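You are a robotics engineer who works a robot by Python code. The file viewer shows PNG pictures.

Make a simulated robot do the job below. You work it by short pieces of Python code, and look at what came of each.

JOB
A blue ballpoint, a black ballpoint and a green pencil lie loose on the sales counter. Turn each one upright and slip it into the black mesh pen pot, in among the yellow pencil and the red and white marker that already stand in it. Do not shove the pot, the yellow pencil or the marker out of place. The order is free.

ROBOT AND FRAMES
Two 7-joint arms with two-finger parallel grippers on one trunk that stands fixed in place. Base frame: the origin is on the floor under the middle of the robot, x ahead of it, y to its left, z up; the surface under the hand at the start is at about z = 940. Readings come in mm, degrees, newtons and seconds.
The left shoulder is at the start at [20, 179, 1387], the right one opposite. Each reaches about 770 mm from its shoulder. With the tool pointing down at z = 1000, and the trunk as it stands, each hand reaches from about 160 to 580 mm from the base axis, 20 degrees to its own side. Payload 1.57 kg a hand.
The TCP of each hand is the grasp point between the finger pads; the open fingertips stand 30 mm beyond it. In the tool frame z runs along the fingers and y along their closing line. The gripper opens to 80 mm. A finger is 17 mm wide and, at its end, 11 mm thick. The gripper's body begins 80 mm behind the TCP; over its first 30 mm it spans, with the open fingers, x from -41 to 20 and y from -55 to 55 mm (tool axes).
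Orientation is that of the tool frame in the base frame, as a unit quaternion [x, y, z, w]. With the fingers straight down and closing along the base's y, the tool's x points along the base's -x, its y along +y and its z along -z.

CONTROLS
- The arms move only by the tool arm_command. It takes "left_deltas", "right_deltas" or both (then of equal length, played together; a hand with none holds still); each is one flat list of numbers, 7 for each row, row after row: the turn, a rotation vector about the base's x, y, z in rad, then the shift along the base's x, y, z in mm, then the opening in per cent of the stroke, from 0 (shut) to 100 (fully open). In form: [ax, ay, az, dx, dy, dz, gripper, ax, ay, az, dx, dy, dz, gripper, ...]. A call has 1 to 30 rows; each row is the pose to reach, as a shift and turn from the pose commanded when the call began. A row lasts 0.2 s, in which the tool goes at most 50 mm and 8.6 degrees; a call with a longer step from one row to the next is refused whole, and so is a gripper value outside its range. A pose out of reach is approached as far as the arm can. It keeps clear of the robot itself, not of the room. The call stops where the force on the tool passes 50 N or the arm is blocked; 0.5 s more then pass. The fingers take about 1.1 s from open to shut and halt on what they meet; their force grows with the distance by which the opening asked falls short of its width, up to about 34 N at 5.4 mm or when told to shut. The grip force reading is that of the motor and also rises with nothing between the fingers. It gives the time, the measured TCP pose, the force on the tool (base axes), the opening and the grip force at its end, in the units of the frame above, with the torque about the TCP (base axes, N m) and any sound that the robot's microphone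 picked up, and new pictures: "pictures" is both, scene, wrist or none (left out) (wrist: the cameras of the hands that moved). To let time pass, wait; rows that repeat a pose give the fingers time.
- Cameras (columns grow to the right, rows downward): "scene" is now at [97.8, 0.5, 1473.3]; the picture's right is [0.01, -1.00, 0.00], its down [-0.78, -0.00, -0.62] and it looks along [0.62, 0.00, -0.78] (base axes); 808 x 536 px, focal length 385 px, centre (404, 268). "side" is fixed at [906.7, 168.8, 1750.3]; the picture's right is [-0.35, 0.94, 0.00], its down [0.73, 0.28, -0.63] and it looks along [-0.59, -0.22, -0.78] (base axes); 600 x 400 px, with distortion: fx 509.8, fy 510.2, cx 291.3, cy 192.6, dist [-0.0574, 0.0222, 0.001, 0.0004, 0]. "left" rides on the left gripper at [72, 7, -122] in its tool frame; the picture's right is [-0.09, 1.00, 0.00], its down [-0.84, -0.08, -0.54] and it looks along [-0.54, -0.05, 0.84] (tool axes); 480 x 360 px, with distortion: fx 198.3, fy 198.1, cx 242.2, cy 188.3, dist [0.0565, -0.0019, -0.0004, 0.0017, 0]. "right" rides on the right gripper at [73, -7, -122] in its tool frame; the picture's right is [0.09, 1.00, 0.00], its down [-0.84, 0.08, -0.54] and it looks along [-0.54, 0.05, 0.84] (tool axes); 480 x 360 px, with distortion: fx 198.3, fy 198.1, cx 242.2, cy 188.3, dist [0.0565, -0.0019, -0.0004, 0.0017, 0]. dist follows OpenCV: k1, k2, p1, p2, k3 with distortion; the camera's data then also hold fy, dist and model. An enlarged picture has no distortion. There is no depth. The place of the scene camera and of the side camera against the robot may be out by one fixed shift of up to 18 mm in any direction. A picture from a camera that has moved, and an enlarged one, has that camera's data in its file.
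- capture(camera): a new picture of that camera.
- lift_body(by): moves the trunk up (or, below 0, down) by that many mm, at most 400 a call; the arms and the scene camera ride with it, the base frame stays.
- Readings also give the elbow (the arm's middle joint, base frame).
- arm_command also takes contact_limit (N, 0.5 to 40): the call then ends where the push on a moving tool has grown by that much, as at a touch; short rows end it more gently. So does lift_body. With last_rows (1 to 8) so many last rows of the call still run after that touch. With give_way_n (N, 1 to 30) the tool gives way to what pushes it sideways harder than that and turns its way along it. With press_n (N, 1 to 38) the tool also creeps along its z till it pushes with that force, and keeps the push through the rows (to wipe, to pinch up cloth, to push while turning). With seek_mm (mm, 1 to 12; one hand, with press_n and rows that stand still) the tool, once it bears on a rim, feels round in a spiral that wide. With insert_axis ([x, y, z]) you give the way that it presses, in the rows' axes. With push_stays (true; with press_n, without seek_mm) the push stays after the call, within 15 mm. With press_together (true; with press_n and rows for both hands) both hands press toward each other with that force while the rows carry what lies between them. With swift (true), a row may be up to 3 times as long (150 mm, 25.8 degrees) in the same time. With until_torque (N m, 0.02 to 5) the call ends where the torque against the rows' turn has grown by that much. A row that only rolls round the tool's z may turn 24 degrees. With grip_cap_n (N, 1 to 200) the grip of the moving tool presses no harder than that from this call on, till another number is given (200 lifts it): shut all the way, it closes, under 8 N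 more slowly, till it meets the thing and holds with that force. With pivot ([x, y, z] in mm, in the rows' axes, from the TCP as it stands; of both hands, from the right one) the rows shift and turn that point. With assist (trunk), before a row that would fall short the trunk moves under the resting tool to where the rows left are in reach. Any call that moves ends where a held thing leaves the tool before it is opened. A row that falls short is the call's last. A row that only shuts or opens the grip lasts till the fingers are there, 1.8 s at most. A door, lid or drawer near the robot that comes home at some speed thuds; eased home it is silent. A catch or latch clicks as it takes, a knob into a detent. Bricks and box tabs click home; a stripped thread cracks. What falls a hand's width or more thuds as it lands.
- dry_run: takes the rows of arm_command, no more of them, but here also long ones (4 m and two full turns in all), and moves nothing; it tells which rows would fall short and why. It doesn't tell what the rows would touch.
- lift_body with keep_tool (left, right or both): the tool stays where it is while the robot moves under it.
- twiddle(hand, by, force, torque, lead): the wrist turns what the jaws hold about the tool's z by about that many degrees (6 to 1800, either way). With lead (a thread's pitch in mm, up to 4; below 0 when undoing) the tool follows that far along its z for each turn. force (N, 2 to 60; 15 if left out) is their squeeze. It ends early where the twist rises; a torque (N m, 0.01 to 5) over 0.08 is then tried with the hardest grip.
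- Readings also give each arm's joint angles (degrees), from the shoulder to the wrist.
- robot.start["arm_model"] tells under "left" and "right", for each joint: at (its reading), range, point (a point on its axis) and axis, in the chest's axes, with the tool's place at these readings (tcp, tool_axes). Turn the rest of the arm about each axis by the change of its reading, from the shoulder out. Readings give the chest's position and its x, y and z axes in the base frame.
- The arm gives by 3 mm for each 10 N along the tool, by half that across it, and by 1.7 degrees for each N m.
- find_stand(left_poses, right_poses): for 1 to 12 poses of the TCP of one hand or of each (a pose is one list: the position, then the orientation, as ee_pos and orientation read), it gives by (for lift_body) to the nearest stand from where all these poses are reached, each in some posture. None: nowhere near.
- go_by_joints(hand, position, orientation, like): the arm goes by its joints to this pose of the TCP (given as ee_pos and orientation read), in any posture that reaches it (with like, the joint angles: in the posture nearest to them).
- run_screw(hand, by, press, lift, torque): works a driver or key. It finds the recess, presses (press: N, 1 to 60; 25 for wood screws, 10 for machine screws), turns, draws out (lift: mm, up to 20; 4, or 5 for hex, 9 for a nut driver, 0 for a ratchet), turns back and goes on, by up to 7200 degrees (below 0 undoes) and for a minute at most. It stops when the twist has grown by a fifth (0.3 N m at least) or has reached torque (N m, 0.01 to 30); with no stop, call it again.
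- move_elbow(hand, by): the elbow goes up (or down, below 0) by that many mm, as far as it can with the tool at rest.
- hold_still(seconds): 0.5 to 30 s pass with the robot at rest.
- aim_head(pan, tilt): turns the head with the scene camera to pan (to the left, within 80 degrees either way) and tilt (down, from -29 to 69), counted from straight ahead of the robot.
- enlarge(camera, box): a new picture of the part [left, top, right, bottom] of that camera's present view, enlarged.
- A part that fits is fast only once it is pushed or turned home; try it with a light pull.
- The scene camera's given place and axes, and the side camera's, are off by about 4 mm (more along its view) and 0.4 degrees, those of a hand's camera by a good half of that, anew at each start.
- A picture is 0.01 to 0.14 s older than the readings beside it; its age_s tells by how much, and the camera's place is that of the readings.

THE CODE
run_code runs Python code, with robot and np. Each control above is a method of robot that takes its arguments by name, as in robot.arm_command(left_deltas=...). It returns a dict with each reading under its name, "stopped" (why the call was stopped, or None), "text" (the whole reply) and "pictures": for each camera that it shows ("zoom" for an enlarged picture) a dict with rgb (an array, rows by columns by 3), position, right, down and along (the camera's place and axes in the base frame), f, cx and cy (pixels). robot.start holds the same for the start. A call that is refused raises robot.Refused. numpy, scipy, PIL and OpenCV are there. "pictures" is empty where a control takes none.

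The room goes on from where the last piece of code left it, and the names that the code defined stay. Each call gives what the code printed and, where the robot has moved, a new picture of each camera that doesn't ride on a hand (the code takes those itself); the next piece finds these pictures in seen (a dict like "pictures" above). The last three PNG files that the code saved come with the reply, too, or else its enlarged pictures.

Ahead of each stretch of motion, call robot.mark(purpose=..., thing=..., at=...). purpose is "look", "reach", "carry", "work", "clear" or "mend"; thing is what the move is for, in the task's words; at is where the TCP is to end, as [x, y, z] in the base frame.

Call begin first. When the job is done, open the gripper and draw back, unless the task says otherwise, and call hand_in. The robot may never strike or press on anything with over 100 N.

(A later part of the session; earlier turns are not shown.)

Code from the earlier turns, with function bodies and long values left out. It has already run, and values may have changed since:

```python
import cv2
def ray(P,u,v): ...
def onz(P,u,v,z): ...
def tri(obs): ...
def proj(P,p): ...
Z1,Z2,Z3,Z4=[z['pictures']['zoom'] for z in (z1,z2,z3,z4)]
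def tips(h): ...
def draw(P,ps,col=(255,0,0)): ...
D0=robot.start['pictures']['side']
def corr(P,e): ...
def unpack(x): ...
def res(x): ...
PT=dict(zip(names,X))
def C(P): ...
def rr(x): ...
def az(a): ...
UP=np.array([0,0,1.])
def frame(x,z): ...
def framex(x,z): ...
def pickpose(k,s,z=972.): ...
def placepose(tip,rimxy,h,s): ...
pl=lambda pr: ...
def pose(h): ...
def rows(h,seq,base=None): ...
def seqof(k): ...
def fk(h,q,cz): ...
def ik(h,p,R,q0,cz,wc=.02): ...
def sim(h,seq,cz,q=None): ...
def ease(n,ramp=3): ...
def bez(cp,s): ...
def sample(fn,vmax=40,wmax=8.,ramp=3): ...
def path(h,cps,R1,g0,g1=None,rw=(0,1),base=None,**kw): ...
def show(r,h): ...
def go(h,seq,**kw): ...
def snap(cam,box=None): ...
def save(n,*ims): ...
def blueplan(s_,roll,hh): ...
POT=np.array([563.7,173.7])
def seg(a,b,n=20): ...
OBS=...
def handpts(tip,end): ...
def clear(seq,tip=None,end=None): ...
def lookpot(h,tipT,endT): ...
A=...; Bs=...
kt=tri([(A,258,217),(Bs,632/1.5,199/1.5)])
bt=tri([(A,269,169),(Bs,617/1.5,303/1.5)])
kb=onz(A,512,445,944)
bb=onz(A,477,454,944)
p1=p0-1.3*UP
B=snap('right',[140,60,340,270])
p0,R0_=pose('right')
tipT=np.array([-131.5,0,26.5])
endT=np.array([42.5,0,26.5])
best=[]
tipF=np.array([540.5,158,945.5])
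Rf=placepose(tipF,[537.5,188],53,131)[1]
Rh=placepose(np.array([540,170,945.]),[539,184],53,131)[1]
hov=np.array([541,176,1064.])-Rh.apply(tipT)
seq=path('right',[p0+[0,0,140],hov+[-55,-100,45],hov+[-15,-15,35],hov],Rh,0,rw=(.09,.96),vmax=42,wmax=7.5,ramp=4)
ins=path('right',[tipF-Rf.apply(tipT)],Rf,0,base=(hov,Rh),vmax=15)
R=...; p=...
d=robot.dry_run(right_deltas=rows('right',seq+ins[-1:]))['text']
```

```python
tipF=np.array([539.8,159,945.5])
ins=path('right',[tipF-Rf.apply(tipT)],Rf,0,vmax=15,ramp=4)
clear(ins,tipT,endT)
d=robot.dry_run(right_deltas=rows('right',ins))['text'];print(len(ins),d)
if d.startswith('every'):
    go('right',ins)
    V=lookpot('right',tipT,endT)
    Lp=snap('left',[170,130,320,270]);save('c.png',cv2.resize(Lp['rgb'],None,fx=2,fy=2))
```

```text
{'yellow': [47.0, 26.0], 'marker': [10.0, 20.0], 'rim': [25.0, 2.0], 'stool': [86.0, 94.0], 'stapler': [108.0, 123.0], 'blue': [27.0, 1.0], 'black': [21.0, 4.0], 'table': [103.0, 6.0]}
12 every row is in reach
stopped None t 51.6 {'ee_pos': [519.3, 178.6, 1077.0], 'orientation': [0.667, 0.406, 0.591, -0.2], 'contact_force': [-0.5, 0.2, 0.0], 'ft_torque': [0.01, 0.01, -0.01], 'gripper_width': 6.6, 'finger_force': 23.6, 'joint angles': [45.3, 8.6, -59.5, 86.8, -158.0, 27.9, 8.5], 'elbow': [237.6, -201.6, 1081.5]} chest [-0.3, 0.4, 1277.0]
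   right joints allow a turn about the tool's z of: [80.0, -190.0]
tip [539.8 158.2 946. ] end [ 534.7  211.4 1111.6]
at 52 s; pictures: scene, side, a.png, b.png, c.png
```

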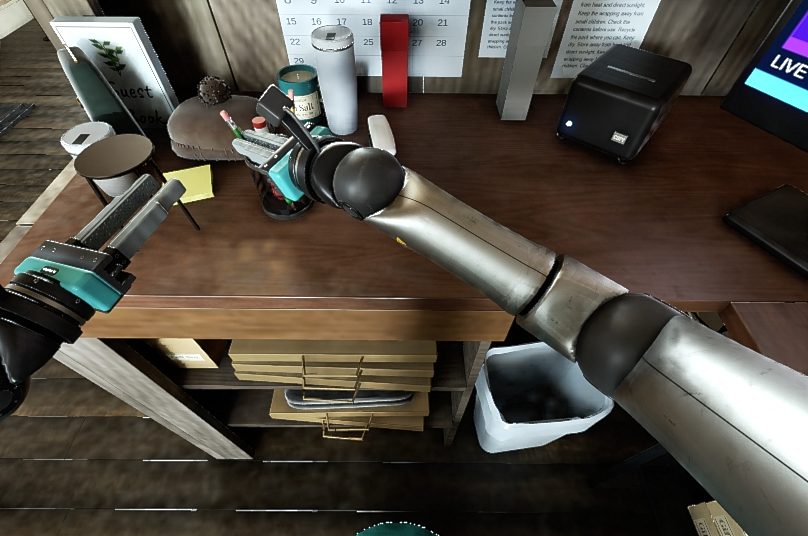

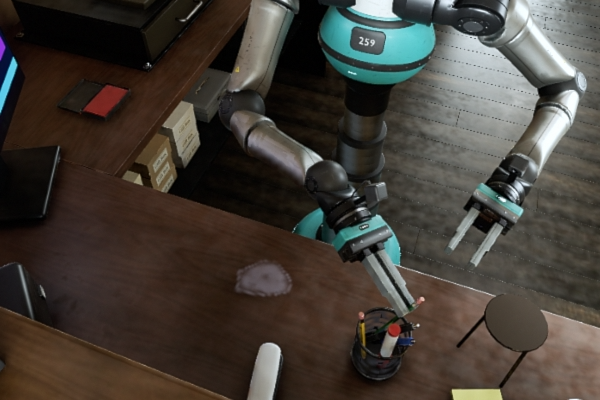

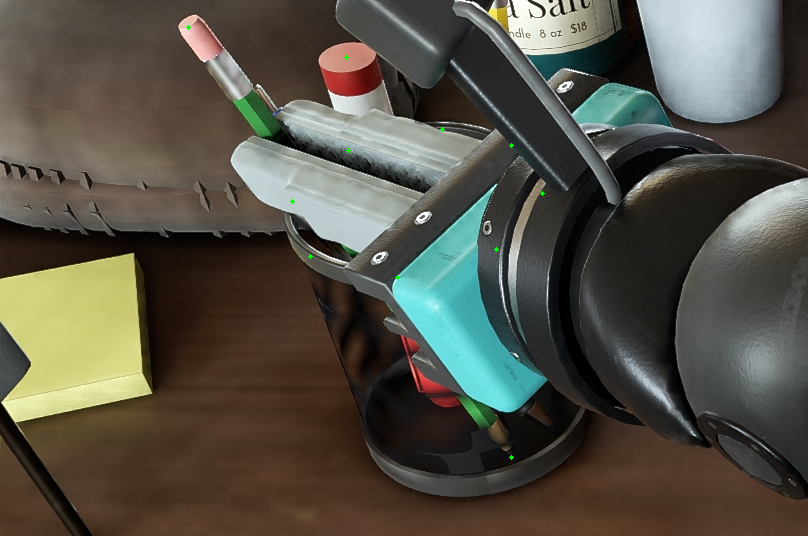

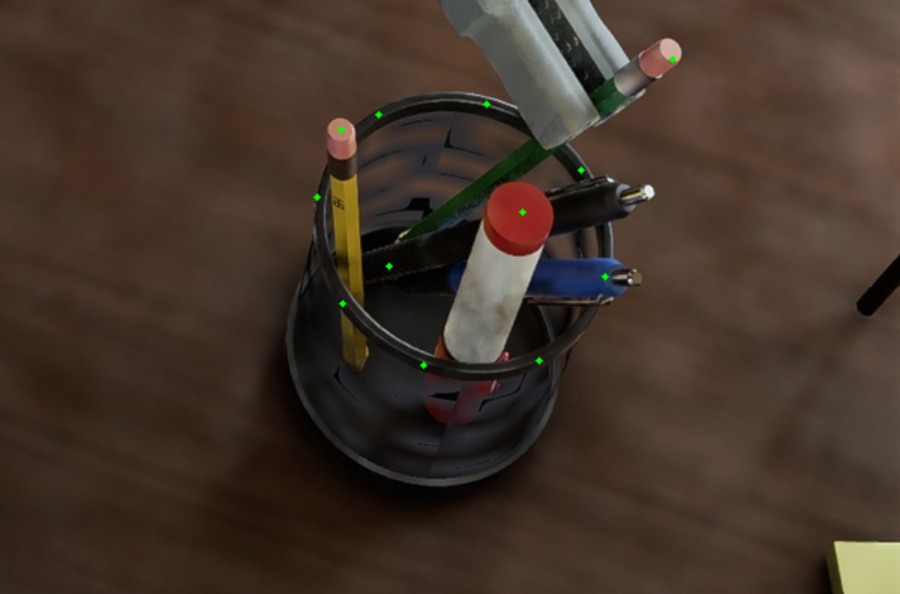

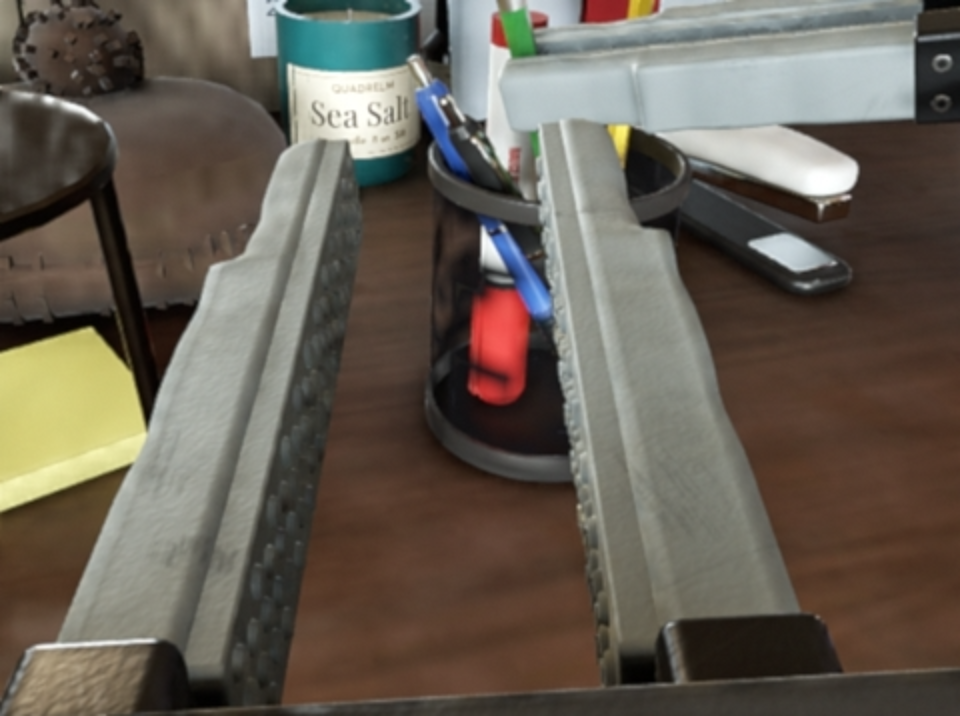

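```python
p0,R0_=pose('right');zt=R0_.apply([0,0,1]);p1=p0-3*UP
back=p1-zt*135+10*UP
ret=path('right',[p1-zt*50,back],R0_,24,base=(p1,R0_),vmax=26,ramp=3)
ret=[(p,R,float(np.interp(np.linalg.norm(p-p1),[25,125],[24,100]))) for p,R,g in ret]
seq=[(p1,R0_,0),(p1,R0_,18),(p1,R0_,24)]+ret
clear(seq)
d=robot.dry_run(right_deltas=rows('right',seq))['text'];print(len(seq),d)
if d.startswith('every'):
    robot.mark(purpose='clear',thing='green pencil',at=[float(v) for v in back])
    go('right',seq)
    A=snap('scene',[205,80,345,230]);B=snap('side',[320,285,450,390]);Cc=snap('right',[170,110,330,250])
    save('a.png',A['rgb']);save('b.png',B['rgb']);save('c.png',cv2.resize(Cc['rgb'],None,fx=2,fy=2))
```

```text
{'yellow': [46.0, 64.0], 'marker': [10.0, 40.0], 'rim': [22.0, 31.0], 'stool': [87.0, 118.0], 'stapler': [106.0, 167.0], 'blue': [27.0, 55.0], 'black': [21.0, 38.0], 'table': [100.0, 134.0]}
11 every row is in reach
stopped None t 54.5 {'ee_pos': [435.0, 78.9, 1112.8], 'orientation': [0.666, 0.408, 0.591, -0.201], 'contact_force': [-0.5, 0.2, -0.5], 'ft_torque': [0.0, 0.0, -0.01], 'gripper_width': 80.0, 'finger_force': 0.0, 'joint angles': [34.6, 29.7, -52.3, 121.6, -156.6, 39.6, 11.7], 'elbow': [183.8, -304.1, 1066.1]} chest [-0.3, 0.4, 1277.0]
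   right joints allow a turn about the tool's z of: [130.0, -200.0]
at 54 s; pictures: scene, side, a.png, b.png, c.png
```

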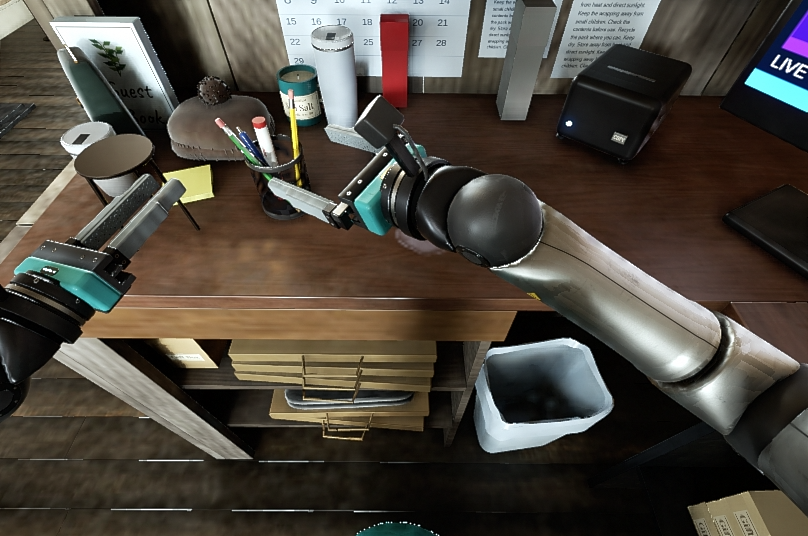

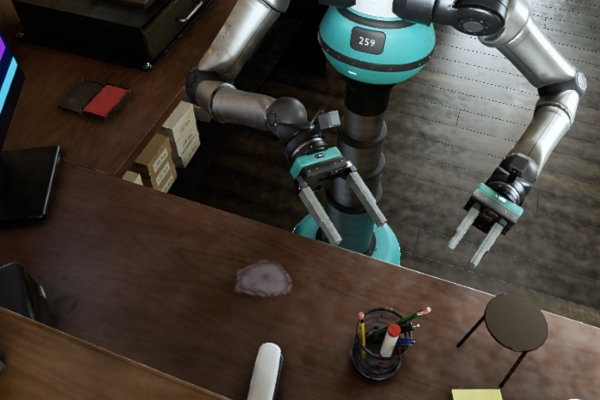

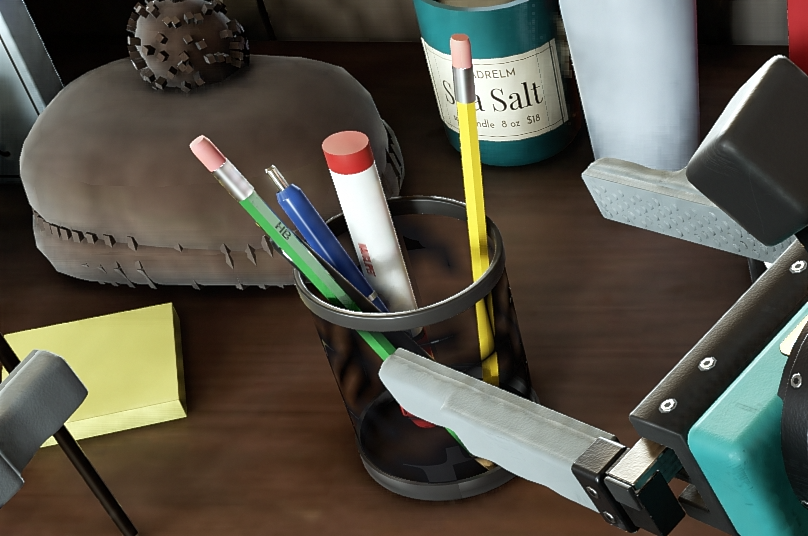

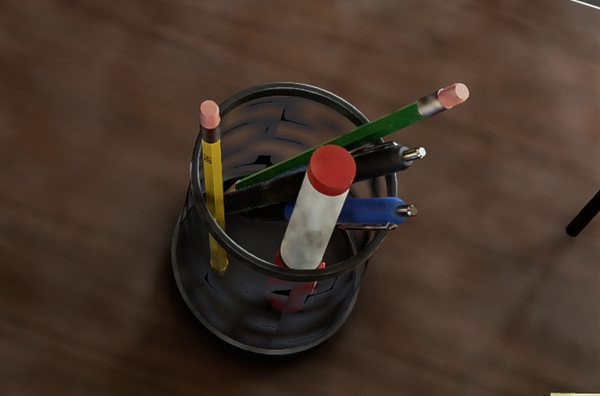

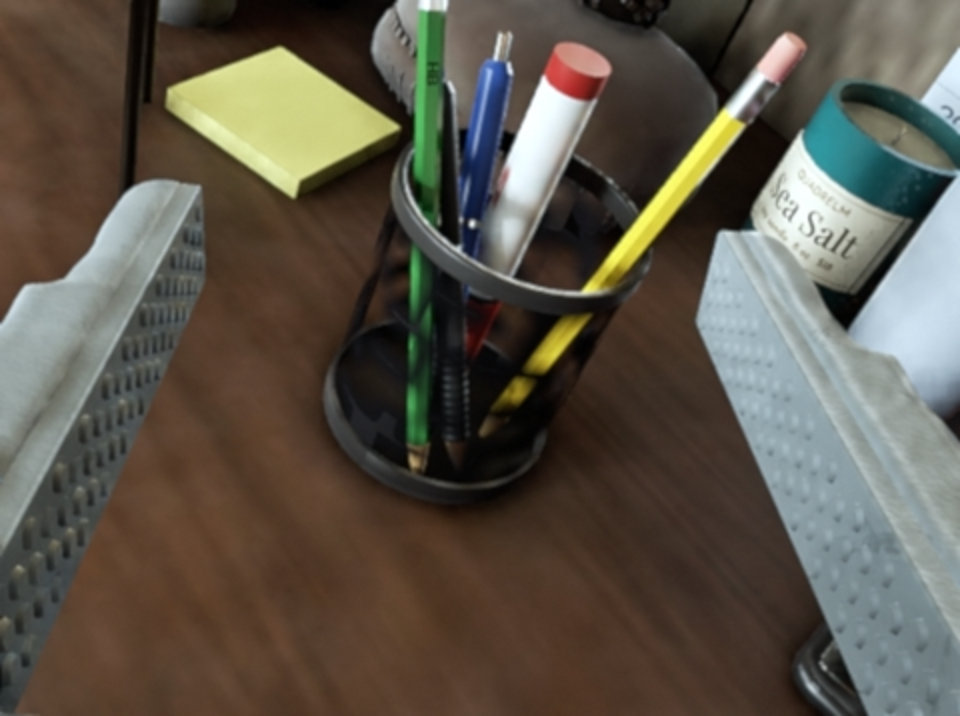

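```python
gt=tri([(A,198,141),(B,461,92)])[0];gb=onz(Cc,208,241,944);print('green',gt,gb.round(),np.linalg.norm(gt-gb).round(),np.degrees(np.arccos((gt-gb)[2]/np.linalg.norm(gt-gb))).round())
print('yellow shift',(tri([(A,459,37),(B,209,107)])[0]-PT['yel_top']).round(1),'marker shift',(tri([(A,345,142),(B,332,165)])[0]-PT['mark_top']).round(1))
N=robot.enlarge(camera='side',box=[320,290,440,390])['pictures']['zoom']
D1=robot.capture(camera='side')['pictures']['side']
save('a.png',np.hstack([Z3['rgb'],N['rgb']]),np.hstack([D0['rgb'],D1['rgb']]))
```

```text
green [ 538.9  222.9 1100.8] [536. 151. 944.] 173.0 25.0
yellow shift [-0.6 -0.  -0.3] marker shift [ 0.4 -0.5  0.1]
at 54 s; pictures: a.png
```

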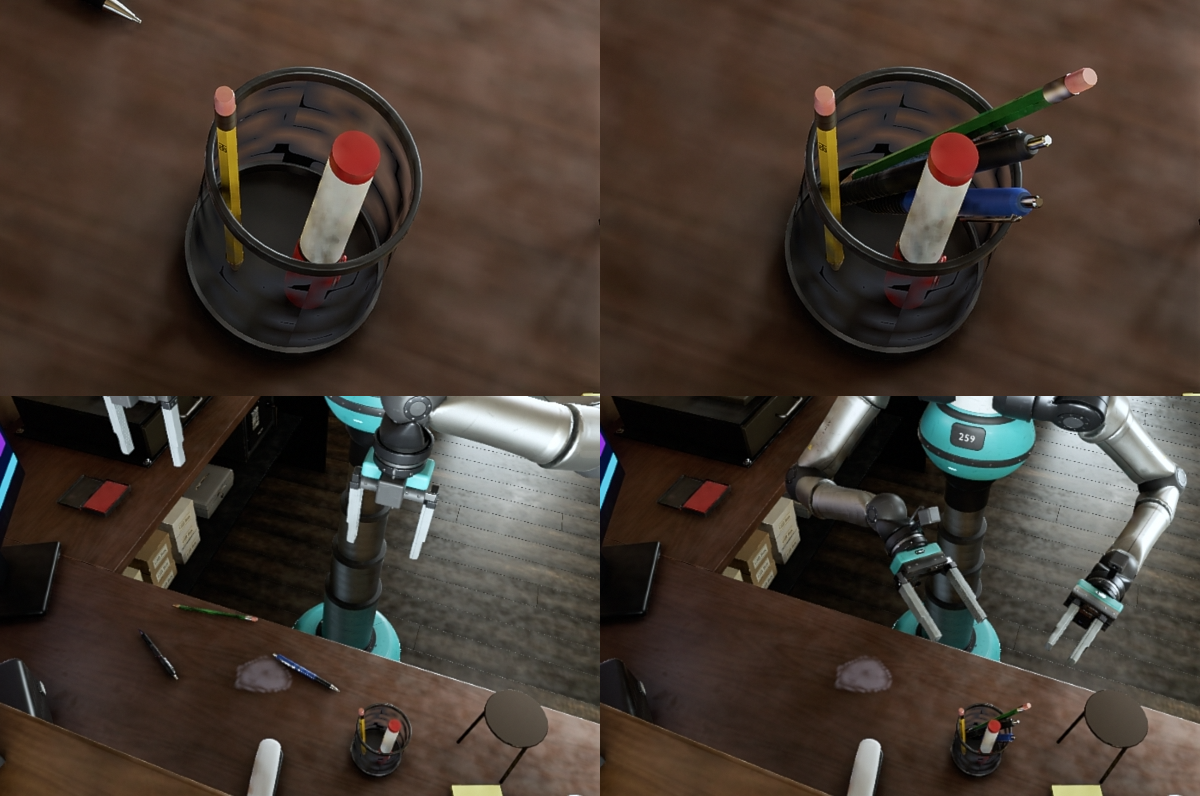

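Request:
hand_in()

```text
Handed in.
```

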